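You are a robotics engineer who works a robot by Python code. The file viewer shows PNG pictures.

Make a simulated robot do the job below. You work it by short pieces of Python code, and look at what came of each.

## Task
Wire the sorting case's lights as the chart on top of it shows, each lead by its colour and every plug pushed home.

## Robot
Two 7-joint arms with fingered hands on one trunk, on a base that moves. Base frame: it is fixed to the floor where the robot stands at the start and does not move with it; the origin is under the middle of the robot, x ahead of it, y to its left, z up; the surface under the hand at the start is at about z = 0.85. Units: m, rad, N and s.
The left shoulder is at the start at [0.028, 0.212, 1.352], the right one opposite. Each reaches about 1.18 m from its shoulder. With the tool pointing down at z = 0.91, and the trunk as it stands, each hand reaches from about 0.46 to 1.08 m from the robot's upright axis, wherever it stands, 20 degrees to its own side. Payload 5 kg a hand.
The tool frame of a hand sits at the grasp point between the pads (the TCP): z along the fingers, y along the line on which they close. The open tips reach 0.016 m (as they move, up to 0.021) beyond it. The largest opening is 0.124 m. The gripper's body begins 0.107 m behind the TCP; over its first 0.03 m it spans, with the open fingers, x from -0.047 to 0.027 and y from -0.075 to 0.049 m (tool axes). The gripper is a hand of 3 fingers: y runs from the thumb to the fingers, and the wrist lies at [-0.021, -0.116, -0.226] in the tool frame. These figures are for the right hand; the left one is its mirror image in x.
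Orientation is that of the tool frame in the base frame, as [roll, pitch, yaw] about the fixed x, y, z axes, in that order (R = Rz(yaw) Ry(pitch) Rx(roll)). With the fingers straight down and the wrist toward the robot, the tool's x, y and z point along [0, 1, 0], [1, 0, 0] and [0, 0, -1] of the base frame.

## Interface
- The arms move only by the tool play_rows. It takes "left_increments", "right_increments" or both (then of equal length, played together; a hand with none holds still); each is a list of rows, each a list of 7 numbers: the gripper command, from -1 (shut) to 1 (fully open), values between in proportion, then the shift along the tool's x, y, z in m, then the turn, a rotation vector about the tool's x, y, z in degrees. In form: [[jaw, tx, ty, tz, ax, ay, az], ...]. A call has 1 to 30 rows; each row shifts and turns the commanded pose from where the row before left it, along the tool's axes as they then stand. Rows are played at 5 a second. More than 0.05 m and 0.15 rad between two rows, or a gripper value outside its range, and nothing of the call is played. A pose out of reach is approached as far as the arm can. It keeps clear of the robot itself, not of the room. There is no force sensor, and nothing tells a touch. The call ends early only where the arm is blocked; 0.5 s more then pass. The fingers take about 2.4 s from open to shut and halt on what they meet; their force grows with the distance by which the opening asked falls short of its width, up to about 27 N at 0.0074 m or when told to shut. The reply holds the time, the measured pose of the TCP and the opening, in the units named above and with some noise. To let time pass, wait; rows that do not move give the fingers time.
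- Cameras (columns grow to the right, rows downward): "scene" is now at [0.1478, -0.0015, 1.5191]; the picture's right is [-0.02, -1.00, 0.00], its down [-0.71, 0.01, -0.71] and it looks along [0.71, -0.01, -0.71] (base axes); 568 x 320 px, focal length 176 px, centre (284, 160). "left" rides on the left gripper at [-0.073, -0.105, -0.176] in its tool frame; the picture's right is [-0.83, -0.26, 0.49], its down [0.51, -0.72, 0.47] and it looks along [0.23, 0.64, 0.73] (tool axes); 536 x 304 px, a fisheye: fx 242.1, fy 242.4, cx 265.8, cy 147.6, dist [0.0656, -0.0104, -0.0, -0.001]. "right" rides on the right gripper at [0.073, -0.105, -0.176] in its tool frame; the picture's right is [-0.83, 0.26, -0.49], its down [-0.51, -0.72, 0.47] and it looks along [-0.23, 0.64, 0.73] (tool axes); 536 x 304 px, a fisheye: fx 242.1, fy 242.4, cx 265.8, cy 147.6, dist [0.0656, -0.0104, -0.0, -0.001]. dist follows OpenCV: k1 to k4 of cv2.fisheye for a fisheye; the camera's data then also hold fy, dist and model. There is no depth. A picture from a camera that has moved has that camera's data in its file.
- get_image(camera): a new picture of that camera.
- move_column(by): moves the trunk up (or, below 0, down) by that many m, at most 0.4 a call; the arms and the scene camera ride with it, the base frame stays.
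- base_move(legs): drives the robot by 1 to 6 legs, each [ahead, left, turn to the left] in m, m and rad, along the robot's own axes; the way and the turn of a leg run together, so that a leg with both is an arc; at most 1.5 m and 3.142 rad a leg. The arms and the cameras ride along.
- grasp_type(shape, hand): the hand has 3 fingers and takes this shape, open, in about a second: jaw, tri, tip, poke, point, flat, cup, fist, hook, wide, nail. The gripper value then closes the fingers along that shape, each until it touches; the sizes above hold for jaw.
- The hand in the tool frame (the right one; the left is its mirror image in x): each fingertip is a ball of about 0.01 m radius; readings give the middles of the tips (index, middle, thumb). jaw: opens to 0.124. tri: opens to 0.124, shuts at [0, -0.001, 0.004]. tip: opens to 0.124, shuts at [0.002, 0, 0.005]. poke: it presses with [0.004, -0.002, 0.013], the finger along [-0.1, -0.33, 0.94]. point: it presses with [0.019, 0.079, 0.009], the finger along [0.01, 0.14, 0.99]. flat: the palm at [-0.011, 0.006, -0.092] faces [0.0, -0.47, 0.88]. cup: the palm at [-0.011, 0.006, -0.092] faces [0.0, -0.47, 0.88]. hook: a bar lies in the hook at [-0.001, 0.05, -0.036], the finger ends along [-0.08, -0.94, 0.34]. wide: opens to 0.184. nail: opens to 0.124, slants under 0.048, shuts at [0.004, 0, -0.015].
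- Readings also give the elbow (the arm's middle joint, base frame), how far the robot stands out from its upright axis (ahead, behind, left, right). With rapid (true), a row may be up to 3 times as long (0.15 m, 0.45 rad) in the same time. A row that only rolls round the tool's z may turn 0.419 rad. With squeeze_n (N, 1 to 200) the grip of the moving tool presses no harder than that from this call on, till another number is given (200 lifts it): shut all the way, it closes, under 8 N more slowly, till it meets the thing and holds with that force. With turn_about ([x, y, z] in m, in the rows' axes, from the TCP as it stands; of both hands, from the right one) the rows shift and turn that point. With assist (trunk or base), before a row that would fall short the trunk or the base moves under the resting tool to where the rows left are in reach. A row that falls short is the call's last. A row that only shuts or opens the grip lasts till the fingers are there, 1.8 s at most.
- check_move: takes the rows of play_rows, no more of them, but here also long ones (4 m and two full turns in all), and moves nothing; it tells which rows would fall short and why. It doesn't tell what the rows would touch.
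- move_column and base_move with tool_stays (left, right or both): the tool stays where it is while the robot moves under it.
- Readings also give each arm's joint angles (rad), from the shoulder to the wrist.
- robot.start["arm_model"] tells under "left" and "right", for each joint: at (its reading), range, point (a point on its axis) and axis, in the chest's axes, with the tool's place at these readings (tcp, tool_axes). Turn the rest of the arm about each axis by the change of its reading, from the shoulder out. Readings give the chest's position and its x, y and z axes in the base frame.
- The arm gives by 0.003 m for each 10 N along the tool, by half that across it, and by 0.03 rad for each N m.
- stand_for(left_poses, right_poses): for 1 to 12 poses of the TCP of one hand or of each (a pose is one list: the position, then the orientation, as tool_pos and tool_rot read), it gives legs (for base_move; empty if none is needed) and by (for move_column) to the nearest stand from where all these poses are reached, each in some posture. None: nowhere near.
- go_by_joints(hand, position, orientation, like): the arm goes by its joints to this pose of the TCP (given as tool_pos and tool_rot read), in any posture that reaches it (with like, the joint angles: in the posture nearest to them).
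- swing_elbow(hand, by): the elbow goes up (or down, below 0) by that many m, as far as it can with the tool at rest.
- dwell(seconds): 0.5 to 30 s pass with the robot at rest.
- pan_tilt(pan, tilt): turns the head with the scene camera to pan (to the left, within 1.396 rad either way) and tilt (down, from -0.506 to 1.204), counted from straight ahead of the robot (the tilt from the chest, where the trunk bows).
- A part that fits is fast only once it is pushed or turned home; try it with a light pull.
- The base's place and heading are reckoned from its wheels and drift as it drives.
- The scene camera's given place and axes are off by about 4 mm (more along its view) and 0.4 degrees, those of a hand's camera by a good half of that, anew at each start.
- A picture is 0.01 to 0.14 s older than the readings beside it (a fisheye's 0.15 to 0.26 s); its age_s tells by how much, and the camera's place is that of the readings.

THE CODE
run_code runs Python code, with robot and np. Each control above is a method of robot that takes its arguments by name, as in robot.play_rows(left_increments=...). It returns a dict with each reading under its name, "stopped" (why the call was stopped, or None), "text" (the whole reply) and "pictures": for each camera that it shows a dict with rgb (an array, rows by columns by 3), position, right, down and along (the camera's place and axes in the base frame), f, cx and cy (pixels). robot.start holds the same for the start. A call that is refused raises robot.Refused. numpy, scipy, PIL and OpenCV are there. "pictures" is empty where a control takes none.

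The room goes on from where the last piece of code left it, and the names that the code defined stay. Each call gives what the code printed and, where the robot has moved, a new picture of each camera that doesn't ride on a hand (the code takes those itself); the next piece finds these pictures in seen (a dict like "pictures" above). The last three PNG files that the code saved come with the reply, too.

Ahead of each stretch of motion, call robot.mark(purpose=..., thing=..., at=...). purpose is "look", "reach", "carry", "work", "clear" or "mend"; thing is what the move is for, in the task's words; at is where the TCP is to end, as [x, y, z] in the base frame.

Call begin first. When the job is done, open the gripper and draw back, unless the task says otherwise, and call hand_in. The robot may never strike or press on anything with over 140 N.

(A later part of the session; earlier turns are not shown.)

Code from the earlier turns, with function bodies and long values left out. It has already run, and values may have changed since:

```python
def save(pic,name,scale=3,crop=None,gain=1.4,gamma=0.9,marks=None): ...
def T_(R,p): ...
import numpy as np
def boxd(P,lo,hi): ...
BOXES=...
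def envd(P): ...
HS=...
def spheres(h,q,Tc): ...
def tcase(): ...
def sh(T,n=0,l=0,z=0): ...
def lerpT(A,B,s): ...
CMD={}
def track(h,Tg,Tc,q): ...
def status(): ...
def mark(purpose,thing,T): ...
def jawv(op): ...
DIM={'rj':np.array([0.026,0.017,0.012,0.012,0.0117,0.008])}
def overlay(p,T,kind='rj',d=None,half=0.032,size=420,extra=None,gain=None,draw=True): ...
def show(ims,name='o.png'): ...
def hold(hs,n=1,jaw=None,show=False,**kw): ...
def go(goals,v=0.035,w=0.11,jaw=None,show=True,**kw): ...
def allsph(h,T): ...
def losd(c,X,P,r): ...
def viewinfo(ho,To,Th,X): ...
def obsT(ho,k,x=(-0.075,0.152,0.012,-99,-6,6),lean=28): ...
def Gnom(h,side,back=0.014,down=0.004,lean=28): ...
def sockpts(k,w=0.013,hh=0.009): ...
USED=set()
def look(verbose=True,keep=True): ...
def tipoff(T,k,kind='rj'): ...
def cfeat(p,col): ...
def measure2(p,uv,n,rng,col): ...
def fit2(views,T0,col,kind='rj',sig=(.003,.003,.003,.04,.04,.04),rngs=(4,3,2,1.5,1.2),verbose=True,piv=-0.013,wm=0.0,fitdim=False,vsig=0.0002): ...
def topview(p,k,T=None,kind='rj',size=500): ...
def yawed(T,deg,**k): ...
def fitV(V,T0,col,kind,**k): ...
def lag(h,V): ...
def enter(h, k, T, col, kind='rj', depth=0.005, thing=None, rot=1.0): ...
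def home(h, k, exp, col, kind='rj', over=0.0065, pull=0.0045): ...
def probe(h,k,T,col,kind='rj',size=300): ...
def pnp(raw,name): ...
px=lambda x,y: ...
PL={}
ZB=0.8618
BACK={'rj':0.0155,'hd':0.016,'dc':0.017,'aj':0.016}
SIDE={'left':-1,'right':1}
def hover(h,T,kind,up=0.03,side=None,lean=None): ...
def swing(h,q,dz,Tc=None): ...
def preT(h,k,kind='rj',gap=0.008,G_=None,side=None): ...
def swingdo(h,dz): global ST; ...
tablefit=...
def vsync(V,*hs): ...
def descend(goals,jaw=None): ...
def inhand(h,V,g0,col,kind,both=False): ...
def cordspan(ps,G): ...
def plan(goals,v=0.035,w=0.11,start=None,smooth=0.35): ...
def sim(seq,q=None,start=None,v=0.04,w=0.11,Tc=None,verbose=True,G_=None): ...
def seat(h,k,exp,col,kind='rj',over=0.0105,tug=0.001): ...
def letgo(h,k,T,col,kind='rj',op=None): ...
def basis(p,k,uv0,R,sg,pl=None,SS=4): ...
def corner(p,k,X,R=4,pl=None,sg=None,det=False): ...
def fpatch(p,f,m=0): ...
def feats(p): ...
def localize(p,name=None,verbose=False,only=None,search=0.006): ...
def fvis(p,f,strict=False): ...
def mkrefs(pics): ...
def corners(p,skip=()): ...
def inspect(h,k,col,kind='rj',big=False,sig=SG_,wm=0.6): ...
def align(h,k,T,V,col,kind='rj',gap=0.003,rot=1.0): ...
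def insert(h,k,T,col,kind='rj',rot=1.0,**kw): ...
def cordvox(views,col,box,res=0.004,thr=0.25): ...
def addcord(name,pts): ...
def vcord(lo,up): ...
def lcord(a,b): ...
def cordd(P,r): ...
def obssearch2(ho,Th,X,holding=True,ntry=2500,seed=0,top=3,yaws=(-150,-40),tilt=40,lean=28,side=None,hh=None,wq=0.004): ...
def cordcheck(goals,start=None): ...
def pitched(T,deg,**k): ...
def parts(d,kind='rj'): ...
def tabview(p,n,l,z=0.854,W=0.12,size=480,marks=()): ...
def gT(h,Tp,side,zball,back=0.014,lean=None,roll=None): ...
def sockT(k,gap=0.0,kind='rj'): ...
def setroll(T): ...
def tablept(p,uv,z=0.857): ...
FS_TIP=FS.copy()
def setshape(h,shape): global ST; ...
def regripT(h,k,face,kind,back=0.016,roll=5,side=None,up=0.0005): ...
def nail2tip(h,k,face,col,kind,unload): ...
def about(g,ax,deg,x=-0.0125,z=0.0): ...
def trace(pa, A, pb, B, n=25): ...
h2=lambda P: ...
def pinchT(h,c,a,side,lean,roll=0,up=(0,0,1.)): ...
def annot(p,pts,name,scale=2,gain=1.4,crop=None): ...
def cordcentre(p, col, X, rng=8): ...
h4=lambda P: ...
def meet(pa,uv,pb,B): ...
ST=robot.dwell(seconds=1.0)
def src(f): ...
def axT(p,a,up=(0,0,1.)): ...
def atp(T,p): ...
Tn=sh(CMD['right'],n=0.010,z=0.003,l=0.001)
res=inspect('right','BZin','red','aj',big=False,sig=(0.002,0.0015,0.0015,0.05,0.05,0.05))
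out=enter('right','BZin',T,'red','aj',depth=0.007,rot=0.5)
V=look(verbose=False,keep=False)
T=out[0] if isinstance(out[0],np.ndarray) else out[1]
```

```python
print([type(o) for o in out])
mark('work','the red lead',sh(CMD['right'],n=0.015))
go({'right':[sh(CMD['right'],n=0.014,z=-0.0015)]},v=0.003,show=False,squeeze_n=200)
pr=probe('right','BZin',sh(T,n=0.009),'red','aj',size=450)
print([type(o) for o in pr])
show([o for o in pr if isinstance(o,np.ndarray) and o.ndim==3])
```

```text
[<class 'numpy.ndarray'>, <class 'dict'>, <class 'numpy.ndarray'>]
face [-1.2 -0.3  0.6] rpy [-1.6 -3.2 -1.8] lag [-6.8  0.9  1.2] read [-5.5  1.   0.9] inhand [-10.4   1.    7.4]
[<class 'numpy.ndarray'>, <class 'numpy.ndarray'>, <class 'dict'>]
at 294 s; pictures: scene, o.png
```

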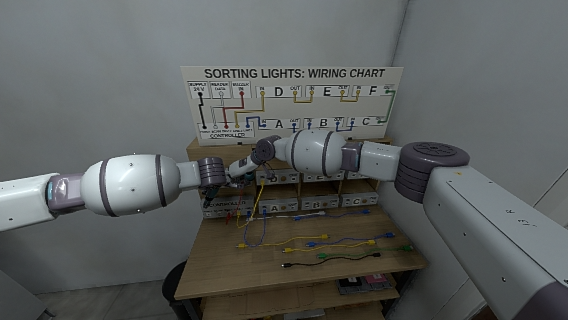

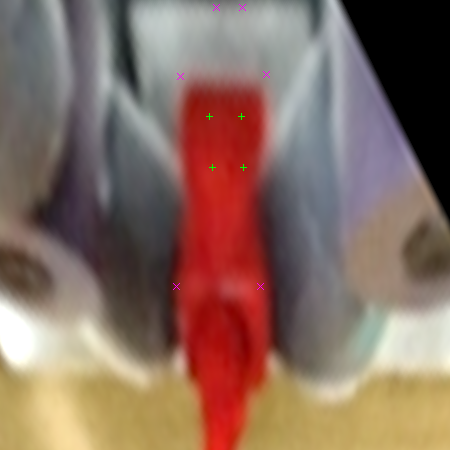

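```python
T=[o for o in pr if isinstance(o,np.ndarray) and o.shape==(4,4)][0]
go({'right':[sh(CMD['right'],n=0.0037,z=-0.001)]},v=0.003,show=False)
pr=probe('right','BZin',sh(T,n=0.0005),'red','aj',size=450)
show([o for o in pr if isinstance(o,np.ndarray) and o.ndim==3])
```

```text
face [-0.8 -0.2  0.7] rpy [-1.4 -2.8 -2. ] lag [-9.8  0.9  2.6] read [-8.8  1.3  3.2] inhand [-10.1   1.    7.5]
at 294 s; pictures: scene, o.png
```

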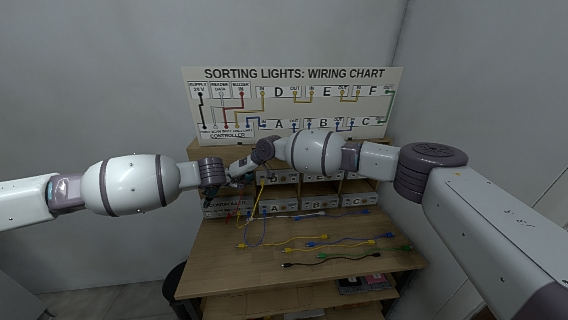

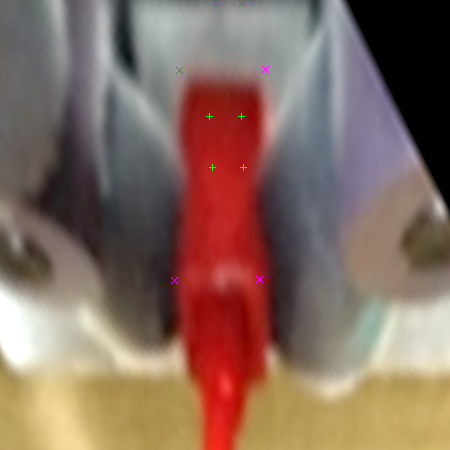

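```python
T=[o for o in pr if isinstance(o,np.ndarray) and o.shape==(4,4)][0]
go({'right':[sh(CMD['right'],n=-0.0108,z=0.0026,l=0.0007)]},v=0.004,show=False)
pr=probe('right','BZin',T,'red','aj',size=450)
im1=[o for o in pr if isinstance(o,np.ndarray) and o.ndim==3]
T=[o for o in pr if isinstance(o,np.ndarray) and o.shape==(4,4)][0]
show(im1)
```

```text
face [-2.  -0.3  1.5] rpy [-1.3 -1.5 -1.6] lag [-0.5 -0.5  1.6] read [-0.2 -0.2  0.7] inhand [-9.9  1.7  8.5]
at 296 s; pictures: scene, o.png
```

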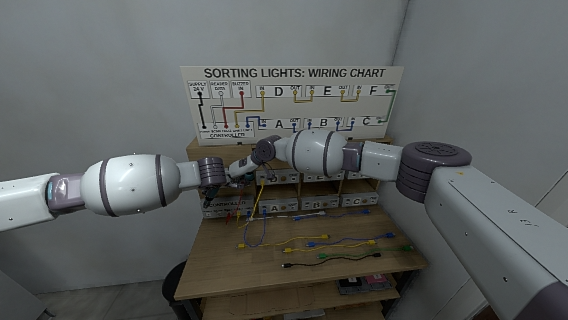

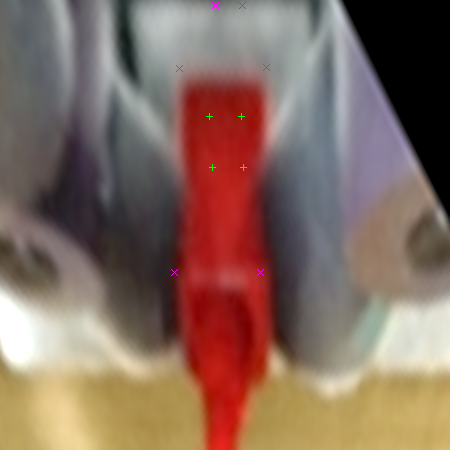

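```python
go({'right':[sh(CMD['right'],n=-0.0025,z=0.0008)]},v=0.004,show=False)
pr=probe('right','BZin',sh(T,n=0.001,z=-0.001),'red','aj',size=450)
im2=[o for o in pr if isinstance(o,np.ndarray) and o.ndim==3]
show(im1+im2)
```

```text
face [-1.3 -0.2  0.8] rpy [-0.9 -1.2 -1.8] lag [ 1.7 -0.6 -0.1] read [ 1.7 -0.6 -0.3] inhand [-10.9   1.9   8.7]
at 296 s; pictures: scene, o.png
```

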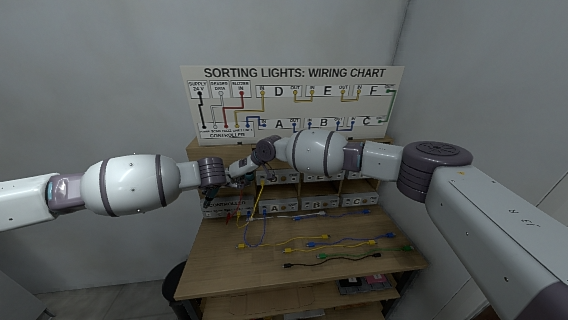

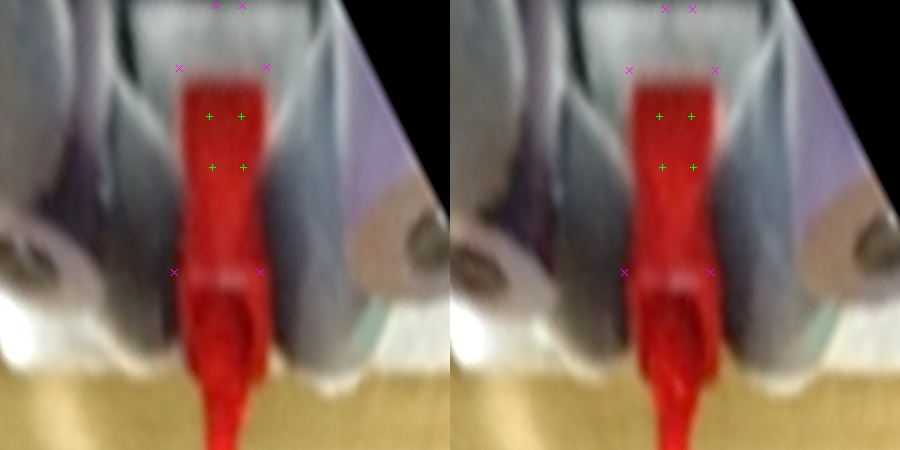

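```python
mark('clear','the red lead',sh(CMD['right'],n=-0.012,z=0.03))
go({'right':[sh(CMD['right'],n=0.0015)]},v=0.004,show=False,jaw={'right':jawv(0.024)})
if ST['right_opening']<0.018 if 'right_opening' in ST else False: pass
print([k for k in ST.keys()])
USED.add('BZin')
print(FS_TIP.round(4));print(HS.round(3));print(BOXES)
status()
```

```text
['stopped', 'text', 't', 'left_tool_pos', 'left_tool_rot', 'left_opening', 'left_shape', 'left_fingertips', 'left_joint angles', 'left_elbow', 'right_tool_pos', 'right_tool_rot', 'right_opening', 'right_shape', 'right_fingertips', 'right_joint angles', 'right_elbow', "right joints allow a turn about the tool's z of", 'trunk travel left (down, up)', 'robot x, y, heading', 'stands out', 'chest position', 'chest axes', 'head pan, tilt', 'pictures']
[[ 0.      0.016   0.005   0.0105]
 [ 0.      0.022  -0.008   0.011 ]
 [ 0.      0.03   -0.025   0.012 ]
 [ 0.      0.036  -0.045   0.013 ]
 [ 0.     -0.017   0.004   0.0105]
 [ 0.     -0.026  -0.008   0.012 ]
 [ 0.     -0.036  -0.025   0.015 ]
 [ 0.     -0.045  -0.05    0.018 ]
 [-0.014   0.02   -0.045   0.016 ]]
[[ 0.073 -0.105 -0.176  0.026]
 [-0.012 -0.06  -0.15   0.036]
 [-0.01  -0.035 -0.12   0.032]
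 [-0.007  0.012 -0.1    0.03 ]
 [ 0.    -0.05  -0.08   0.022]
 [-0.004  0.035 -0.065  0.02 ]
 [ 0.    -0.04  -0.04   0.013]]
{'table': ([-0.325, -0.49, 0], [0.4, 0.46, 0.852]), 'case': ([0.035, -0.49, 0.8], [0.4, 0.46, 1.58]), 'low': ([0, -0.47, 0.88], [0.05, 0.44, 0.936]), 'ctl': ([0, 0.19, 0.88], [0.05, 0.44, 0.978]), 'up': ([0, -0.47, 1.056], [0.05, 0.44, 1.114]), 'ul': ([0, 0.19, 1.056], [0.05, 0.44, 1.138]), 'wall': ([-3, -1, 0], [2, -0.5, 3])}
t 296.7
 left at [-0.0813  0.3734  1.058 ] off [-0.1 -0.6  0.5] mm [-0.1  0.  -0. ] deg open 0.0296 clr 0.151/0.029 q [ 1.74  0.92 -1.69  1.95  0.66 -1.59  1.26] tips [[-0.7, 25.6, 5.4], [-0.4, -25.2, 3.5]]
 right at [-0.0154  0.2318  1.0808] off [-0.3  0.4  0.1] mm [-0.1  0.1  0.1] deg open 0.0127 clr 0.052/0.019 q [ 1.78  0.32 -1.68  1.4   1.67 -0.64 -0.79] tips [[3.2, 15.6, 5.0], [1.0, -14.3, 3.3]]
at 297 s; pictures: scene
```

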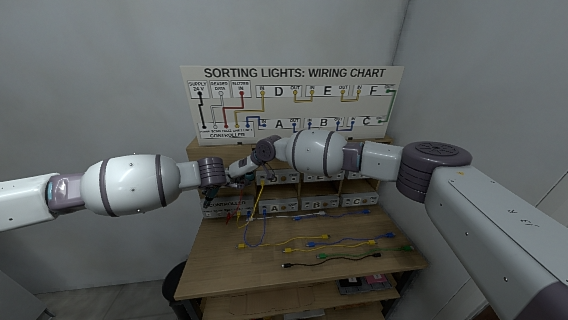

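```python
hold(['right'],1,jaw={'right':jawv(0.024)})
V=look(verbose=False,keep=False)
rc=trace(V['left'],np.array([(770,125),(820,185),(870,280),(900,380),(910,450),(890,492),(850,483),(815,475),(800,410),(775,350)])/2,V['right'],np.array([(500,370),(450,325),(400,290),(350,245),(305,183),(320,215),(340,255),(365,300),(390,328)])/2) if False else None
save(V['left'],'l.png',scale=2);save(V['right'],'r.png',scale=2)
status()
for k in ('blue1L','blue1R','whtR'):print(k,PL[k].round(4))
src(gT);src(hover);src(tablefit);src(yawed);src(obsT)
```

```text
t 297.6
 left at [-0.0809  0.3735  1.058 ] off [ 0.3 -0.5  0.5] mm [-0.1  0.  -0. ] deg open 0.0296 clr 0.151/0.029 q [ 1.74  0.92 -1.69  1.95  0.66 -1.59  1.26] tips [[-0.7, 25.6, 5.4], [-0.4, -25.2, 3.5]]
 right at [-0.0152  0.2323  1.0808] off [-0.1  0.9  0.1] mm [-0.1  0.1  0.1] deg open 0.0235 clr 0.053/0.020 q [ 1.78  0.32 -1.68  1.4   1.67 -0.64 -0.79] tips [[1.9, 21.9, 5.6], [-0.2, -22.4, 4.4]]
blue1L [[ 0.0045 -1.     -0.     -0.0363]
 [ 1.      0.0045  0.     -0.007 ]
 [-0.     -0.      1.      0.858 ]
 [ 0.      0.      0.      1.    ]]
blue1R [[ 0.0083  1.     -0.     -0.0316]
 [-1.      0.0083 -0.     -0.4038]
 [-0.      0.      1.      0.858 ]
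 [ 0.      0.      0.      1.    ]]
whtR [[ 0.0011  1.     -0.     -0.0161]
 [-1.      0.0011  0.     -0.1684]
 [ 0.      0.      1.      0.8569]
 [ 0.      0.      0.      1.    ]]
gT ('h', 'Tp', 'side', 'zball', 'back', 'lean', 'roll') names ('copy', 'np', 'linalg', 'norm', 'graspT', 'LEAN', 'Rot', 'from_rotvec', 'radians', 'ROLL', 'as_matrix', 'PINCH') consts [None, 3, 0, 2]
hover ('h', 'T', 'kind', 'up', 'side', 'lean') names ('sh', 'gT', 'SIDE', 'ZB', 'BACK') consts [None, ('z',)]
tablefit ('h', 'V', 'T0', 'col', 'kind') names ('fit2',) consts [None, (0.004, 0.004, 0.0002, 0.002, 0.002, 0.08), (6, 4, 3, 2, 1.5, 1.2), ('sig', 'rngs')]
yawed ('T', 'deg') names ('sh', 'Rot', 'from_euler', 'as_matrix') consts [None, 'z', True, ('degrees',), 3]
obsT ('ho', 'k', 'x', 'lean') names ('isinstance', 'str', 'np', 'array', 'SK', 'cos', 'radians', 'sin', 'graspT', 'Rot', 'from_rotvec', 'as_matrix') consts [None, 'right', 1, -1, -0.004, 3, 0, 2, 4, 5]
at 298 s; pictures: scene, l.png, r.png
```

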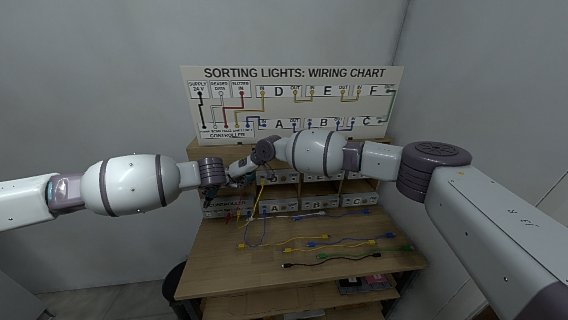

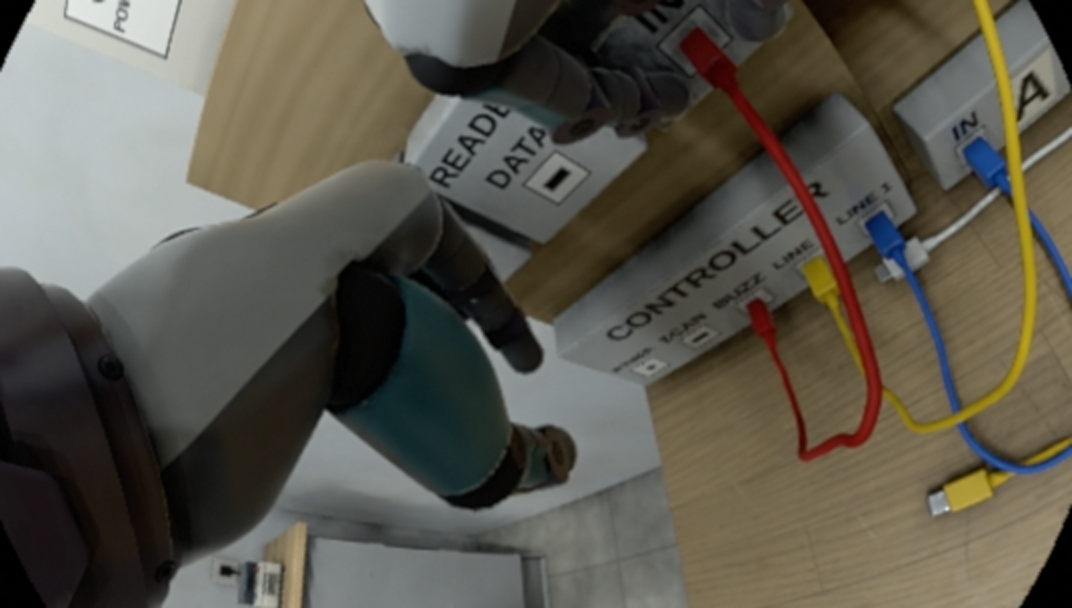

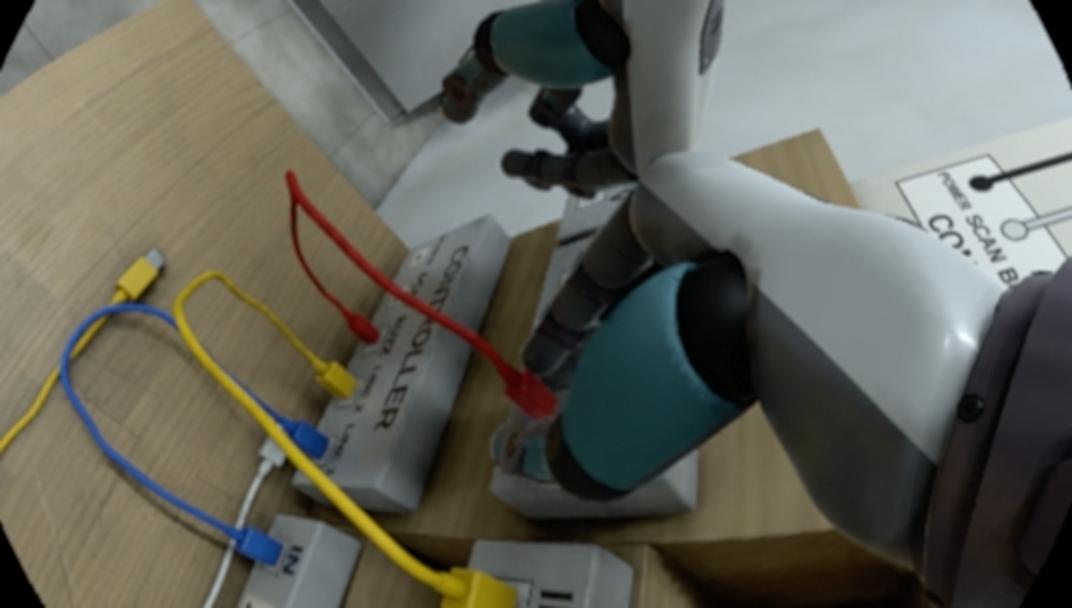

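```python
rc=trace(V['left'],np.array([(735,90),(790,165),(835,250),(865,335),(876,400),(862,440),(830,445),(803,457),(795,395),(772,345)])/2,V['right'],np.array([(505,370),(470,337),(420,305),(370,268),(325,222),(290,175),(293,215),(305,265),(330,300),(350,318)])/2)
print(rc.round(3))
addcord('r',np.vstack([[-0.005,0.233,1.077],rc,[-0.005,0.319,0.897]]))
for k,col,kind in (('BZin','red','aj'),('BUZZ','red','aj'),('L2','yellow','rj'),('L1','blue','rj'),('Ain','blue','rj')):
    T0=sockT(k,0,kind);T0[0,3]=0
    print(k,end=' ');Tf=fit2([V['left'],V['right']],T0,col,kind,sig=(0.003,0.0003,0.0003,0.02,0.02,0.02),rngs=(3,2,1.5,1.2))
def FSo(op):
    F=FS_TIP.copy();d=(op-0.012)/2
    F[:4,1]+=d*np.array([1,0.88,0.72,0.52]);F[4:8,1]-=d*np.array([1,0.88,0.72,0.52]);return F
def sphO(h,T,op):
    F=np.vstack([FSo(op),HS]);F[-2,1]+=(op-0.012)*0.2
    if h=='left':F[:,0]*=-1
    return F[:,:3]@T[:3,:3].T+T[:3,3],F[:,3]
def clr(h,T,op,boxes=('case','low','ctl','up','ul','wall')):
    P,r_=sphO(h,T,op);d=np.min([boxd(P,*BOXES[b]) for b in boxes],0)-r_
    return d.min(),int(d.argmin()),(P[:,2]-r_).min()-0.8514
def rakeT(h,Tp,X,yaw,lean,op,roll=0,side=None):
    T=yawed(gT(h,Tp,SIDE[h] if side is None else side,ZB,BACK['rj'],lean,roll),yaw)
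    sx=-1 if h=='left' else 1
    T[:3,3]=np.array(X)-T[:3,:3]@np.array([0.0015*sx,op/2+0.0102,0.005]);return T
for lean in (28,35,42):
  for yw in (20,30,40):
    Tl=rakeT('left',PL['blue1L'],(-0.0155,-0.02,0.868),-yw,lean,0.03)
    Trr=rakeT('right',PL['blue1R'],(-0.012,-0.391,0.868),yw,lean,0.03)
    print(lean,yw,np.round(clr('left',Tl,0.03),4),np.round(clr('right',Trr,0.03),4))
```

```text
length 0.359 miss 0.5 mm
[[-0.035  0.233  1.075]
 [-0.054  0.232  1.077]
 [-0.073  0.233  1.07 ]
 [-0.091  0.235  1.062]
 [-0.11   0.238  1.054]
 [-0.129  0.242  1.053]
 [-0.144  0.249  1.047]
 [-0.143  0.261  1.031]
 [-0.139  0.271  1.014]
 [-0.134  0.282  0.998]
 [-0.13   0.293  0.982]
 [-0.124  0.302  0.965]
 [-0.115  0.308  0.948]
 [-0.104  0.312  0.933]
 [-0.088  0.312  0.92 ]
 [-0.07   0.305  0.921]
 [-0.052  0.306  0.915]
 [-0.04   0.315  0.902]
 [-0.029  0.322  0.889]]
BZin plug [-0.0008  0.2327  1.0773] rpy [-1.2 -1.2 -0.6] d [-0.8 -0.   0.2] sd [0.4 0.2 0.2] [0.7 0.7 0.4] n [62, 47] mad px 0.12 
BUZZ plug [-0.0014  0.3192  0.8969] rpy [-0.1  0.5 -0.4] d [-1.4  0.3  0.2] sd [0.3 0.2 0.3] [1.  1.1 0.7] n [39, 35] mad px 0.14 
L2 plug [-0.001   0.2707  0.8969] rpy [2.5 0.6 0.5] d [-1.   0.6  0.2] sd [0.3 0.2 0.3] [0.9 1.1 0.6] n [48, 43] mad px 0.27 
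L1 plug [-0.0008  0.2211  0.8967] rpy [-0.2  0.6 -0.9] d [-0.8  0.3 -0. ] sd [0.3 0.2 0.3] [0.9 1.1 0.6] n [52, 37] mad px 0.20 
Ain plug [-0.0008  0.1443  0.8968] rpy [-0.3  0.6  0.9] d [-0.8  0.2  0. ] sd [0.3 0.1 0.3] [0.7 1.1 0.5] n [48, 51] mad px 0.16 
28 20 [-0.0074 14.      0.0068] [-0.0108 14.      0.0068]
28 30 [-0.002  14.      0.0068] [-0.0053 14.      0.0068]
28 40 [0.0031 2.     0.0068] [-0.0003  2.      0.0068]
35 20 [-0.0047 14.      0.007 ] [-0.0081 14.      0.007 ]
35 30 [0.0018 2.     0.007 ] [-0.0016  2.      0.007 ]
35 40 [0.0049 1.     0.007 ] [0.0015 1.     0.007 ]
42 20 [-0.0023 14.      0.0071] [-0.0056 14.      0.0071]
42 30 [0.0033 2.     0.0071] [-0.0001  2.      0.0071]
42 40 [0.0059 1.     0.0071] [0.0024 1.     0.0071]
at 298 s; pictures: none, as the robot has not moved
```

```python
def along(T,d): return T@T_(np.eye(3),(0,0,-d))
def rakeX(Tp,kind='rj',back=0.017,dn=0.008,dz=0.0055):
    d=DIM[kind];c=(Tp@np.array([-back,0,0,1]))[:3]
    return np.array([c[0]+d[1]/2+dn,c[1],0.8514+d[2]+dz])
RK={'left':rakeT('left',PL['blue1L'],rakeX(PL['blue1L']),-42,35,0.03),'right':rakeT('right',PL['blue1R'],rakeX(PL['blue1R']),42,35,0.03)}
for h in RK:print(RK[h].round(3),clr(h,RK[h],0.03))
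HV={h:sh(along(RK[h],0.035),n=-0.004) for h in RK}
R0=CMD['right'].copy();L0=CMD['left'].copy()
R1=sh(R0,n=-0.018,z=0.045)
R2=atp(lerpT(R0,HV['right'],0.3),(-0.11,0.08,1.135))
R3=atp(lerpT(R0,HV['right'],0.75),(-0.16,-0.15,1.03))
La=sh(L0,n=-0.13,l=0.02,z=0.01)
Lb=atp(lerpT(L0,HV['left'],0.5),(-0.25,0.24,1.04))
Lc=atp(lerpT(L0,HV['left'],0.9),(-0.2,0.05,0.97))
PK={'left':sh(hover('left',PL['blue1L'],'rj',up=0),n=-0.036),'right':sh(hover('right',PL['blue1R'],'rj',up=0),n=-0.04)}
for sw in (0,-0.06,-0.12):
    print('swing',sw)
    sim([{'right':[R1,R2,R3],'left':[La,Lb]}]+([{'swing':('right',sw)}] if sw else [])+[{'right':[HV['right']],'left':[Lc,HV['left']]},{h:[RK[h]] for h in RK},{h:[PK[h]] for h in RK}])
cordcheck({'right':[R1,R2,R3,HV['right']],'left':[La,Lb,Lc,HV['left']]})
```

```text
[[ 0.551  0.74   0.386 -0.04 ]
 [ 0.606 -0.672  0.425 -0.008]
 [ 0.574  0.    -0.819  0.875]
 [ 0.     0.     0.     1.   ]] (np.float64(0.010153542467276573), 1, np.float64(0.009060364654526532))
[[-0.553  0.738  0.387 -0.036]
 [ 0.604  0.675 -0.423 -0.403]
 [-0.574  0.    -0.819  0.875]
 [ 0.     0.     0.     1.   ]] (np.float64(0.005579659198384358), 1, np.float64(0.009060364654526532))
swing 0
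 n 19 r arm -0.071 hand 0.020 lim 0.46 err 0.000 elb [-0.61 -0.5   1.34]| l arm 0.151 hand 0.030 lim 0.16 err 0.000 elb [-0.38  0.63  1.31]| mut 0.039 (0, 13, 15) 
 n 16 r arm -0.076 hand 0.035 lim 0.46 err 0.000 elb [-0.59 -0.49  1.31]| l arm 0.135 hand 0.039 lim 0.16 err 0.000 elb [-0.3   0.38  1.26]| mut 0.212 (16, 13, 13) 
 n 2 l arm 0.119 hand 0.017 lim 0.64 err 0.000 elb [-0.31  0.38  1.24]| r arm -0.062 hand 0.013 lim 0.57 err 0.000 elb [-0.57 -0.47  1.3 ]| mut 0.212 (0, 13, 13) 
 n 10 l arm 0.111 hand 0.015 lim 0.41 err 0.000 elb [-0.32  0.29  1.2 ]| r arm -0.051 hand 0.012 lim 0.57 err 0.000 elb [-0.57 -0.46  1.24]| mut 0.019 (10, 10, 10) 
swing -0.06
 n 19 r arm -0.071 hand 0.020 lim 0.46 err 0.000 elb [-0.61 -0.5   1.34]| l arm 0.151 hand 0.030 lim 0.16 err 0.000 elb [-0.38  0.63  1.31]| mut 0.039 (0, 13, 15) 
 n 16 r arm -0.078 hand 0.035 lim 0.46 err 0.000 elb [-0.62 -0.49  1.26]| l arm 0.135 hand 0.039 lim 0.16 err 0.000 elb [-0.3   0.38  1.26]| mut 0.212 (16, 13, 13) 
 n 2 l arm 0.119 hand 0.017 lim 0.64 err 0.000 elb [-0.31  0.38  1.24]| r arm -0.065 hand 0.013 lim 0.94 err 0.000 elb [-0.6  -0.48  1.25]| mut 0.212 (0, 13, 13) 
 n 10 l arm 0.111 hand 0.015 lim 0.41 err 0.000 elb [-0.32  0.29  1.2 ]| r arm -0.053 hand 0.012 lim 0.94 err 0.000 elb [-0.59 -0.45  1.19]| mut 0.019 (10, 10, 10) 
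swing -0.12
 n 19 r arm -0.071 hand 0.020 lim 0.46 err 0.000 elb [-0.61 -0.5   1.34]| l arm 0.151 hand 0.030 lim 0.16 err 0.000 elb [-0.38  0.63  1.31]| mut 0.039 (0, 13, 15) 
 n 16 r arm -0.071 hand 0.035 lim 0.46 err 0.000 elb [-0.63 -0.48  1.2 ]| l arm 0.135 hand 0.039 lim 0.16 err 0.000 elb [-0.3   0.38  1.26]| mut 0.212 (16, 13, 13) 
 n 2 l arm 0.119 hand 0.017 lim 0.64 err 0.000 elb [-0.31  0.38  1.24]| r arm -0.059 hand 0.013 lim 1.04 err 0.000 elb [-0.62 -0.47  1.19]| mut 0.212 (0, 13, 13) 
 n 10 l arm 0.111 hand 0.015 lim 0.41 err 0.000 elb [-0.32  0.29  1.2 ]| r arm -0.046 hand 0.012 lim 0.95 err 0.000 elb [-0.6  -0.44  1.14]| mut 0.019 (10, 10, 10) 
cord clr {'right': np.float64(0.003), 'left': np.float64(0.062)} {'right': 1, 'left': 11}
at 298 s; pictures: none, as the robot has not moved
```

```python
R2=atp(lerpT(R0,HV['right'],0.3),(-0.12,0.11,1.135))
R2b=atp(lerpT(R0,HV['right'],0.85),(-0.19,0.0,1.06))
R3=atp(lerpT(R0,HV['right'],1.0),(-0.14,-0.3,0.96))
Lb=atp(lerpT(L0,HV['left'],0.4),(-0.25,0.3,1.04))
for sw in (-0.2,-0.26,-0.32):
    print('swing',sw)
    sim([{'right':[R1,R2,R2b],'left':[La,Lb]}]+([{'swing':('right',sw)}] if sw else [])+[{'right':[R3,HV['right']],'left':[Lc,HV['left']]},{h:[RK[h]] for h in RK},{h:[PK[h]] for h in RK}])
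```

```text
swing -0.2
 n 16 r arm 0.001 hand 0.020 lim 0.33 err 0.000 elb [-0.5  -0.42  1.35]| l arm 0.151 hand 0.030 lim 0.12 err 0.000 elb [-0.42  0.68  1.32]| mut 0.039 (0, 13, 15) 
 n 17 r arm -0.078 hand 0.035 lim 0.33 err 0.000 elb [-0.64 -0.48  1.19]| l arm 0.135 hand 0.039 lim 0.12 err 0.000 elb [-0.3   0.38  1.25]| mut 0.106 (0, 10, 10) 
 n 2 l arm 0.119 hand 0.017 lim 0.64 err 0.000 elb [-0.31  0.38  1.24]| r arm -0.055 hand 0.013 lim 1.04 err 0.000 elb [-0.62 -0.47  1.18]| mut 0.212 (0, 13, 13) 
 n 10 l arm 0.111 hand 0.015 lim 0.41 err 0.000 elb [-0.32  0.29  1.2 ]| r arm -0.042 hand 0.012 lim 0.93 err 0.000 elb [-0.61 -0.43  1.12]| mut 0.019 (10, 10, 10) 
swing -0.26
 n 16 r arm 0.001 hand 0.020 lim 0.33 err 0.000 elb [-0.5  -0.42  1.35]| l arm 0.151 hand 0.030 lim 0.12 err 0.000 elb [-0.42  0.68  1.32]| mut 0.039 (0, 13, 15) 
 n 17 r arm -0.061 hand 0.035 lim 0.33 err 0.000 elb [-0.65 -0.46  1.14]| l arm 0.135 hand 0.039 lim 0.12 err 0.000 elb [-0.3   0.38  1.25]| mut 0.106 (0, 10, 10) 
 n 2 l arm 0.119 hand 0.017 lim 0.64 err 0.000 elb [-0.31  0.38  1.24]| r arm -0.037 hand 0.013 lim 1.04 err 0.000 elb [-0.63 -0.45  1.13]| mut 0.212 (0, 13, 13) 
 n 10 l arm 0.111 hand 0.015 lim 0.41 err 0.000 elb [-0.32  0.29  1.2 ]| r arm -0.025 hand 0.012 lim 0.88 err 0.000 elb [-0.62 -0.4   1.07]| mut 0.019 (10, 10, 10) 
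swing -0.32
 n 16 r arm 0.001 hand 0.020 lim 0.33 err 0.000 elb [-0.5  -0.42  1.35]| l arm 0.151 hand 0.030 lim 0.12 err 0.000 elb [-0.42  0.68  1.32]| mut 0.039 (0, 13, 15) 
 n 17 r arm -0.026 hand 0.035 lim 0.33 err 0.000 elb [-0.65 -0.43  1.09]| l arm 0.135 hand 0.039 lim 0.12 err 0.000 elb [-0.3   0.38  1.25]| mut 0.106 (0, 10, 10) 
 n 2 l arm 0.119 hand 0.017 lim 0.64 err 0.000 elb [-0.31  0.38  1.24]| r arm -0.005 hand 0.013 lim 1.04 err 0.000 elb [-0.64 -0.42  1.08]| mut 0.212 (0, 13, 13) 
 n 10 l arm 0.111 hand 0.015 lim 0.41 err 0.000 elb [-0.32  0.29  1.2 ]| r arm -0.001 hand 0.012 lim 0.84 err 0.000 elb [-0.62 -0.35  1.02]| mut 0.019 (10, 10, 10)
at 298 s; pictures: none, as the robot has not moved
```

```python
def armclr(h,q):
    P,r_=spheres(h,q,tcase())[:2];return (envd(P)-r_)
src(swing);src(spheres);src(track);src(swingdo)
R2=atp(lerpT(R0,HV['right'],0.25),(-0.11,0.17,1.14))
R2b=atp(lerpT(R0,HV['right'],0.7),(-0.21,0.10,1.09))
R3=atp(lerpT(R0,HV['right'],1.0),(-0.16,-0.28,0.96))
La=sh(L0,n=-0.14,l=0.03,z=0.0)
Lb=atp(lerpT(L0,HV['left'],0.2),(-0.25,0.42,1.04))
Lb2=atp(lerpT(L0,HV['left'],0.6),(-0.26,0.25,1.02))
for sw in (-0.38,-0.44):
    print('swing',sw)
    z=lambda:{'right':[sh(R2b,z=1e-4)]}
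    o=sim([{'right':[R1,R2,R2b],'left':[La,Lb]}]+[{'swing':('right',sw/4)},z()]*4+[{'right':[R3,HV['right']],'left':[Lb2,Lc,HV['left']]},{h:[RK[h]] for h in RK},{h:[PK[h]] for h in RK}])
print(type(o),o)
```

```text
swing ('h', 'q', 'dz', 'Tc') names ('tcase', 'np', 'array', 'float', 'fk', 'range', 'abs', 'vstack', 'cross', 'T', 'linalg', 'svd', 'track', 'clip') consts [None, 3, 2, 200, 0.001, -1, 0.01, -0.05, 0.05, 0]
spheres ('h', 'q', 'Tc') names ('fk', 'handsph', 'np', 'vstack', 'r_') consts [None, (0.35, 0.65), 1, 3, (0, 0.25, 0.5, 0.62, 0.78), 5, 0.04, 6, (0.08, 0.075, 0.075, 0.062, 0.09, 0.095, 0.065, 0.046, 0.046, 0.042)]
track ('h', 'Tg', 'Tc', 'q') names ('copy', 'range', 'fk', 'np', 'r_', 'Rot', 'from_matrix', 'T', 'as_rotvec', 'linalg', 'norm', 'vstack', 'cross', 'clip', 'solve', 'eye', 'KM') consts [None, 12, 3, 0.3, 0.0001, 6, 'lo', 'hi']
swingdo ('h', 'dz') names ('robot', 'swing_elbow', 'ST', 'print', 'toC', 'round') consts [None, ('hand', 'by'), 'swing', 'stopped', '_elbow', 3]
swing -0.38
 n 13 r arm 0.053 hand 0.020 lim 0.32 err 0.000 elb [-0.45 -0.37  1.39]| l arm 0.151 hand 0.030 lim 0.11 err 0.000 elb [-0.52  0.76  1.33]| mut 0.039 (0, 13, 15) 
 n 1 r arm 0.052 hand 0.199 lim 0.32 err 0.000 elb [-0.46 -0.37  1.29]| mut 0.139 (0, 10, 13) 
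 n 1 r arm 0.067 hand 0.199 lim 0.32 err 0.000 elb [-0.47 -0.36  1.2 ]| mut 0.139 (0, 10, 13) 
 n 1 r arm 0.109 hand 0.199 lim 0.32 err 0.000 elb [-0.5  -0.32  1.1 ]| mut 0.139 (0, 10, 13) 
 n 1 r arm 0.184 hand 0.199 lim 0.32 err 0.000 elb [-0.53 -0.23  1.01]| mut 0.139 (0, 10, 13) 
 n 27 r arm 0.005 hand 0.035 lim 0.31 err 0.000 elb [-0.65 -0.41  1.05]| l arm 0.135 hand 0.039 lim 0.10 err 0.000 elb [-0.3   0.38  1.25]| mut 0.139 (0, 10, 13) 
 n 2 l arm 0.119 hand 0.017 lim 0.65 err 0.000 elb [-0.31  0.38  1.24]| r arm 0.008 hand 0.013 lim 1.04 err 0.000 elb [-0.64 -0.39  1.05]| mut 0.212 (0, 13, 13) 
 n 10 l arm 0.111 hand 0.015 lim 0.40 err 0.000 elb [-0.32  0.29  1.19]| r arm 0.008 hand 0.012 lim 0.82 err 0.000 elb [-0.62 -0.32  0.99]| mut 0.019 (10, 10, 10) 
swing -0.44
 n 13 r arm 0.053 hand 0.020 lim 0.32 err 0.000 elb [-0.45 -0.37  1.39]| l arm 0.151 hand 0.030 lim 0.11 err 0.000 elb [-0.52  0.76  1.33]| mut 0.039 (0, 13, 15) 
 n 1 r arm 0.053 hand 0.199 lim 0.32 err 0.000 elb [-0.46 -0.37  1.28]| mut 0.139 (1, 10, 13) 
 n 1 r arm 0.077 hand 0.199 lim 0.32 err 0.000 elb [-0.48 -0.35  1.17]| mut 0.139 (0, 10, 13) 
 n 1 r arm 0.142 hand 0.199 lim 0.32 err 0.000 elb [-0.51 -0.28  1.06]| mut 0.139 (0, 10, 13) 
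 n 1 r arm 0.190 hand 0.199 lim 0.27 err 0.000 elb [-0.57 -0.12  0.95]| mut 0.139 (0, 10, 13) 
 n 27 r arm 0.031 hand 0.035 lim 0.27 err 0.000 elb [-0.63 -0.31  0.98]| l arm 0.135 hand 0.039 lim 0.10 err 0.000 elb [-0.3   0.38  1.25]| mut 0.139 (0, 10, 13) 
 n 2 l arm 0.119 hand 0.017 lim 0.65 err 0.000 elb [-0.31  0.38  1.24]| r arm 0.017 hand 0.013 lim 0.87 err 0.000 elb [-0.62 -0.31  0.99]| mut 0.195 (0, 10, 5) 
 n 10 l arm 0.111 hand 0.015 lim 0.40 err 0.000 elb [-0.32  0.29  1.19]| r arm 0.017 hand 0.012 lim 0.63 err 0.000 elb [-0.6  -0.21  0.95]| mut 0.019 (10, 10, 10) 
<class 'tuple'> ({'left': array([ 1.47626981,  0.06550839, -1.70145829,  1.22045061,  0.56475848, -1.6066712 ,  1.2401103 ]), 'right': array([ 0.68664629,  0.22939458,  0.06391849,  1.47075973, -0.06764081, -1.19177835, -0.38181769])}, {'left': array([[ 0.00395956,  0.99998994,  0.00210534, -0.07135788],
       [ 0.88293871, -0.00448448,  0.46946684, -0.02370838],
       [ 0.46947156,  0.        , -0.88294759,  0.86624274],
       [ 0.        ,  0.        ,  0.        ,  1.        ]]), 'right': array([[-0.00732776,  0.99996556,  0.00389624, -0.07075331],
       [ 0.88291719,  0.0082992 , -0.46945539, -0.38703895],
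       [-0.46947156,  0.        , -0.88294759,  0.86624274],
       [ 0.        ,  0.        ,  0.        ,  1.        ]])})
at 298 s; pictures: none, as the robot has not moved
```

```python
La=yawed(sh(L0,n=-0.14,l=0.03,z=0.0),-10)
Lb=yawed(atp(lerpT(L0,HV['left'],0.2),(-0.25,0.42,1.04)),-10)
Lb2=yawed(atp(lerpT(L0,HV['left'],0.6),(-0.26,0.25,1.02)),-8)
sim([{'right':[R1,R2,R2b],'left':[La,Lb]},{'swing':('right',-0.42)},{'right':[R3,HV['right']],'left':[Lb2,Lc,HV['left']]}])
mark('clear','the red lead',R2b)
go({'right':[R1,R2,R2b],'left':[La,Lb]},show=False)
mark('reach','the blue lead',RK['right'])
swingdo('right',-0.4)
status()
sim([{'right':[R3,HV['right']],'left':[Lb2,Lc,HV['left']]},{h:[RK[h]] for h in RK},{h:[PK[h]] for h in RK}]);
```

```text
n 13 r arm 0.053 hand 0.020 lim 0.32 err 0.000 elb [-0.45 -0.37  1.39]| l arm 0.151 hand 0.030 lim 0.09 err 0.000 elb [-0.55  0.78  1.33]| mut 0.039 (0, 13, 15) 
 n 27 r arm 0.031 hand 0.035 lim 0.30 err 0.000 elb [-0.65 -0.35  1.01]| l arm 0.135 hand 0.039 lim 0.07 err 0.000 elb [-0.31  0.38  1.24]| mut 0.160 (0, 10, 10) 
swing None [-0.549 -0.188  0.98 ]
t 304.3
 left at [-0.2494  0.418   1.0385] off [ 0.6 -2.  -1.5] mm [-0.1  0.   0.1] deg open 0.0296 clr 0.311/0.206 q [ 1.71  1.28 -1.79  2.43  0.45 -1.44  1.11] tips [[-0.7, 25.6, 5.4], [-0.4, -25.2, 3.5]]
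 right at [-0.2099  0.1009  1.0897] off [ 0.1  0.9 -0.3] mm [0.  0.3 0.1] deg open 0.0237 clr 0.181/0.199 q [ 0.83  0.23 -0.62  2.19  0.36 -1.68 -0.4 ] tips [[1.9, 21.9, 5.6], [-0.2, -22.4, 4.4]]
 n 27 r arm 0.026 hand 0.035 lim 0.31 err 0.000 elb [-0.65 -0.37  1.02]| l arm 0.135 hand 0.039 lim 0.07 err 0.000 elb [-0.31  0.38  1.24]| mut 0.160 (0, 10, 10) 
 n 2 l arm 0.119 hand 0.017 lim 0.65 err 0.000 elb [-0.31  0.39  1.23]| r arm 0.016 hand 0.013 lim 1.02 err 0.000 elb [-0.64 -0.36  1.02]| mut 0.212 (0, 13, 13) 
 n 10 l arm 0.111 hand 0.015 lim 0.39 err 0.000 elb [-0.33  0.3   1.19]| r arm 0.016 hand 0.012 lim 0.80 err 0.000 elb [-0.62 -0.28  0.97]| mut 0.019 (10, 10, 10)
at 304 s; pictures: scene
```

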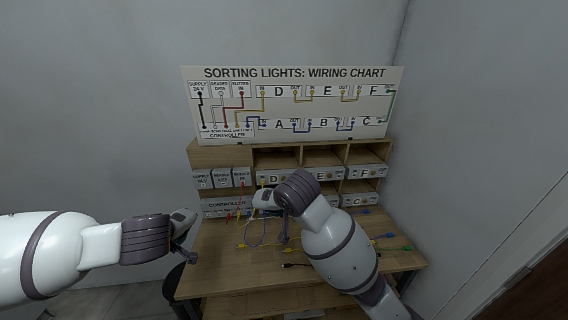

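```python
V0=look(verbose=False)
go({'right':[R3,HV['right']],'left':[Lb2,Lc,HV['left']]},jaw={'right':jawv(0.03)},show=False)
V=look();vsync(V,'left','right');status()
TL=tablefit('left',V,PL['blue1L'],'blue','rj');TR=tablefit('right',V,PL['blue1R'],'blue','rj')
show([overlay(V['left'],TL),overlay(V['right'],TR)])
save(V['left'],'l.png',scale=2);save(V['right'],'r.png',scale=2)
```

```text
left Bout cBin cBin cEin A E Ei | dropped  [ 0.2  1.6 -2.1 -0.3 -0.2 -0.1] e 1.1
right Bout Cin cEout cEout cFin cFin Bo Ci | dropped  [-0.3  0.5  0.2 -0.4  0.1 -1.2] e 0.9
sync left [0.4 0.7 0.4] [-0.16  0.09 -0.2 ]; sync right [-3.   0.8 -0.8] [ 0.22 -0.02 -0.06]; 
t 310.7
 left at [-0.0562 -0.0235  0.9036] off [ 1.1 -1.1 -0.5] mm [ 0. -0.  0.] deg open 0.0296 clr 0.133/0.037 q [ 1.6   0.24 -1.83  1.51  0.46 -1.2   0.83] tips [[-0.7, 25.6, 5.4], [-0.4, -25.2, 3.5]]
 right at [-0.0558 -0.3861  0.9032] off [0.3 0.9 0.2] mm [0.  0.1 0. ] deg open 0.0285 clr 0.027/0.037 q [ 0.7   0.64 -0.24  1.48  0.76 -0.96 -0.94] tips [[1.9, 24.8, 5.3], [-0.4, -26.3, 4.0]]
plug [-0.0368 -0.0066  0.858 ] rpy [-0.  -0.  90.7] d [ 0.4  0.3 -0. ] sd [0.3 0.4 0.2] [0.1 0.1 0.9] n [58] mad px 0.08 
plug [-0.032  -0.4044  0.858 ] rpy [  0.   -0.  -89.4] d [ 0.6 -0.4 -0. ] sd [0.3 0.4 0.2] [0.1 0.1 0.9] n [59] mad px 0.08
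at 311 s; pictures: scene, o.png, l.png, r.png
```

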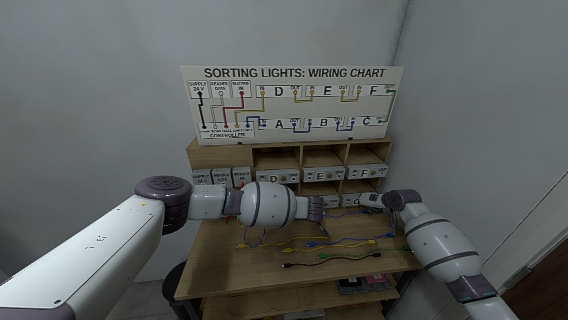

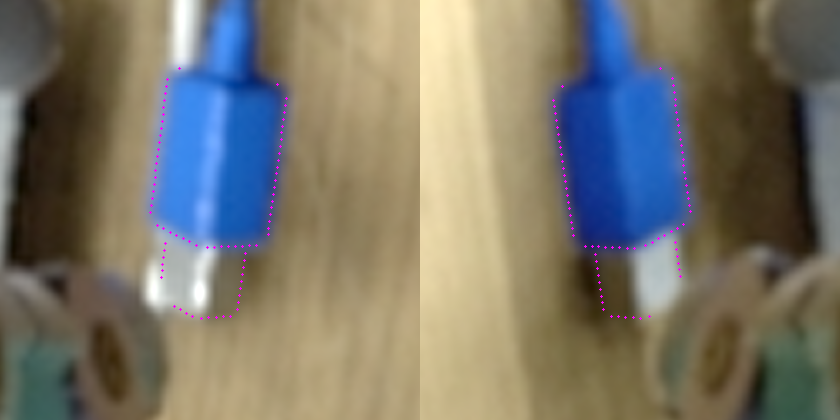

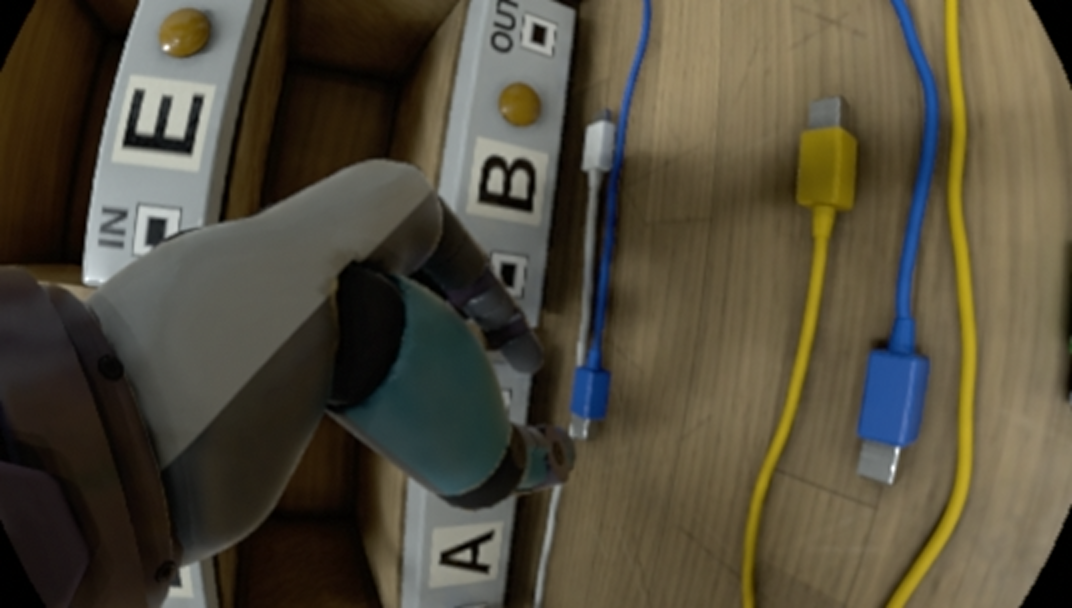

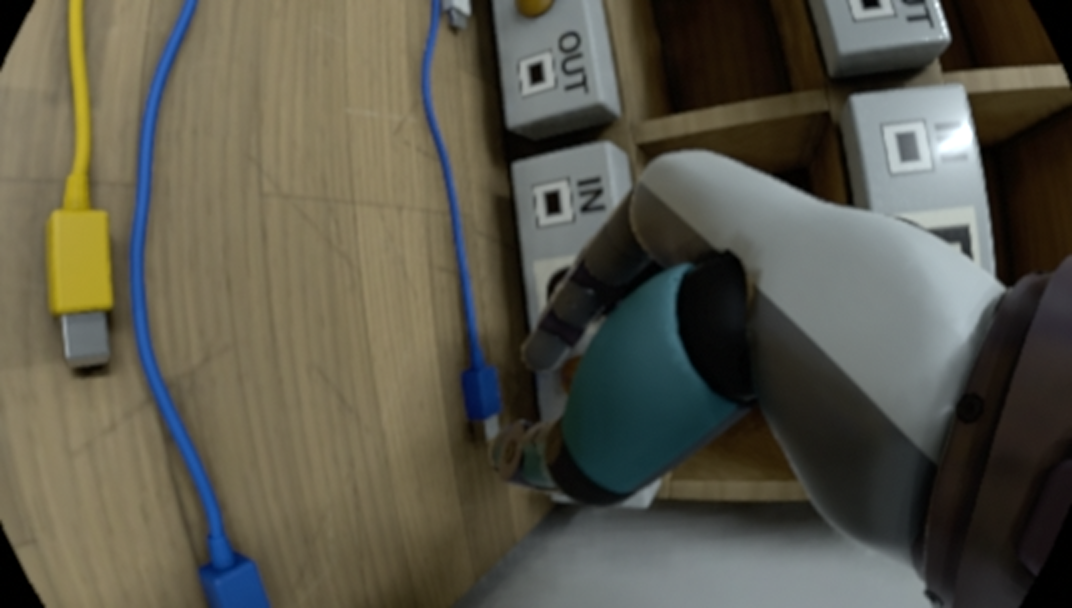

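```python
PL['blue1L']=TL;PL['blue1R']=TR
Vw=V
def rakepath(h,Tp,X,yaw0,dist,op=0.03,lean0=35,zend=None):
    sg=-1 if h=='left' else 1
    zend=ZB+0.002 if zend is None else zend
    out=[]
    for s,y,ln,dz in ((0,1,lean0,0),(0.35,0.9,lean0,0.1),(0.72,0.5,(lean0+28)/2,0.5),(1,0,28,1)):
        Xs=np.array(X)+[-dist*s,0,(zend-X[2])*dz]
        out.append(rakeT(h,Tp,Xs,sg*yaw0*y,ln,op))
    return out
RP={'left':rakepath('left',TL,rakeX(TL),42,0.038),'right':rakepath('right',TR,rakeX(TR),42,0.042)}
for h in RP:print([np.round(clr(h,t,0.03)[0],3) for t in RP[h]],RP[h][-1][:3,3].round(4))
mark('reach','the blue lead',RP['left'][0])
go({h:[sh(along(RP[h][0],0.012),n=-0.001),RP[h][0]] for h in RP},v=0.01,show=False)
V=look(verbose=False,keep=False);status()
print({h:lag(h,V) for h in RP})
TL2=tablefit('left',V,TL,'blue','rj');TR2=tablefit('right',V,TR,'blue','rj')
show([overlay(V['left'],TL2,half=0.045),overlay(V['right'],TR2,half=0.045)])
```

```text
[np.float64(0.01), np.float64(0.023), np.float64(0.027), np.float64(0.025)] [-0.0839 -0.0249  0.8689]
[np.float64(0.006), np.float64(0.02), np.float64(0.026), np.float64(0.025)] [-0.0835 -0.3866  0.8689]
t 312.3
 left at [-0.0396 -0.0093  0.8736] off [ 1.2 -1.1 -1.5] mm [ 0.1 -0.2  0.1] deg open 0.0296 clr 0.117/0.015 q [ 1.57  0.24 -1.85  1.44  0.45 -1.15  0.83] tips [[-0.7, 25.6, 5.4], [-0.4, -25.2, 3.5]]
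 right at [-0.0351 -0.4032  0.8765] off [0.9 0.  1.4] mm [-0.4 -0.   0.3] deg open 0.0289 clr 0.014/0.011 q [ 0.74  0.61 -0.26  1.35  0.8  -0.89 -1.03] tips [[1.9, 24.8, 5.3], [-0.4, -26.3, 4.0]]
{'left': array([ 0.5, -2.2,  0.6]), 'right': array([0.6, 0.8, 0.2])}
plug [-0.0369 -0.0067  0.8579] rpy [ 0. -0. 91.] d [-0.1  0.  -0. ] sd [0.3 0.5 0.2] [0.1 0.1 0.8] n [65] mad px 0.13 
plug [-0.0317 -0.4045  0.858 ] rpy [  0.   -0.  -89.5] d [ 0.1  0.3 -0. ] sd [0.3 0.5 0.2] [0.1 0.1 0.8] n [65] mad px 0.12
at 312 s; pictures: scene, o.png
```

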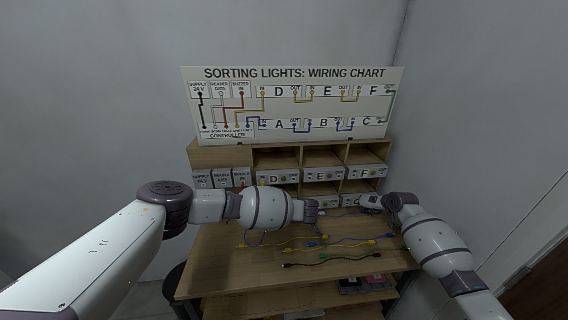

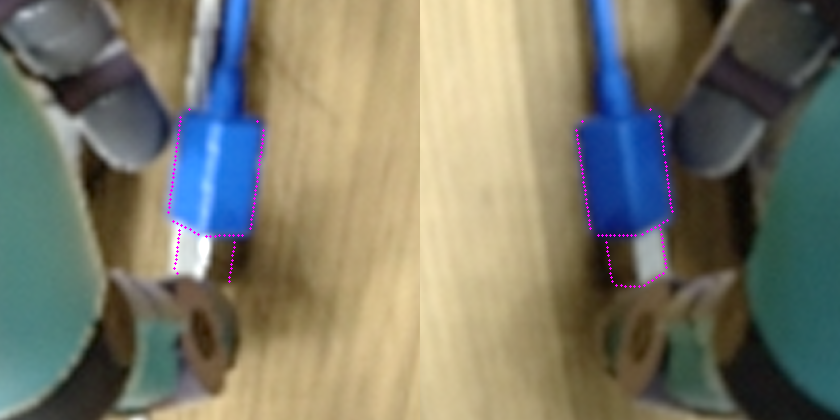

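```python
RP2={'left':rakepath('left',TL,rakeX(TL,dz=0.003),42,0.038),'right':rakepath('right',TR,rakeX(TR,dz=0.0025),42,0.042)}
mark('work','the blue lead',RP2['left'][-1])
go({h:[sh(RP2[h][0],n=-0.002)]+RP2[h][1:] for h in RP2},v=0.008,w=0.08,show=False)
V=look(verbose=False);vsync(V,'left','right');status()
TL2=fit2([V['left']],sh(TL,n=-0.036),'blue','rj',sig=(0.005,0.005,0.0002,0.002,0.002,0.2),rngs=(8,6,4,3,2,1.5,1.2))
TR2=fit2([V['right']],sh(TR,n=-0.04),'blue','rj',sig=(0.005,0.005,0.0002,0.002,0.002,0.2),rngs=(8,6,4,3,2,1.5,1.2))
show([overlay(V['left'],TL2,half=0.045),overlay(V['right'],TR2,half=0.045)])
save(V['left'],'l.png',scale=2);save(V['right'],'r.png',scale=2)
```

```text
sync left [ 0.2 -1.7 -0.9] [ 0.22  0.19 -0.01]; sync right [ 1.2  0.  -0.8] [-0.25  0.1   0.11]; 
t 315.5
 left at [-0.0818 -0.0259  0.8664] off [ 1.9  0.7 -1.6] mm [-0.  -0.1  0. ] deg open 0.0294 clr 0.120/0.027 q [ 1.46  0.06 -1.68  1.23  0.56 -1.64  1.25] tips [[-0.7, 25.6, 5.4], [-0.4, -25.2, 3.5]]
 right at [-0.0819 -0.3867  0.869 ] off [ 0.4 -0.1  0.8] mm [0.  0.1 0. ] deg open 0.0289 clr 0.092/0.027 q [ 0.67  0.4  -0.13  1.51  0.06 -1.21 -0.19] tips [[1.9, 24.8, 5.3], [-0.4, -26.3, 4.0]]
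plug [-0.0799 -0.015   0.8579] rpy [  0.   -0.  109.8] d [-7.6  2.9 -0. ] sd [0.4 0.3 0.2] [0.1 0.1 0.8] n [63] mad px 0.10 
plug [-0.08   -0.3985  0.8579] rpy [   0.   -0. -110.] d [-5.1 -3.4 -0. ] sd [0.4 0.3 0.2] [0.1 0.1 1.4] n [47] mad px 0.10
at 316 s; pictures: scene, o.png, l.png, r.png
```

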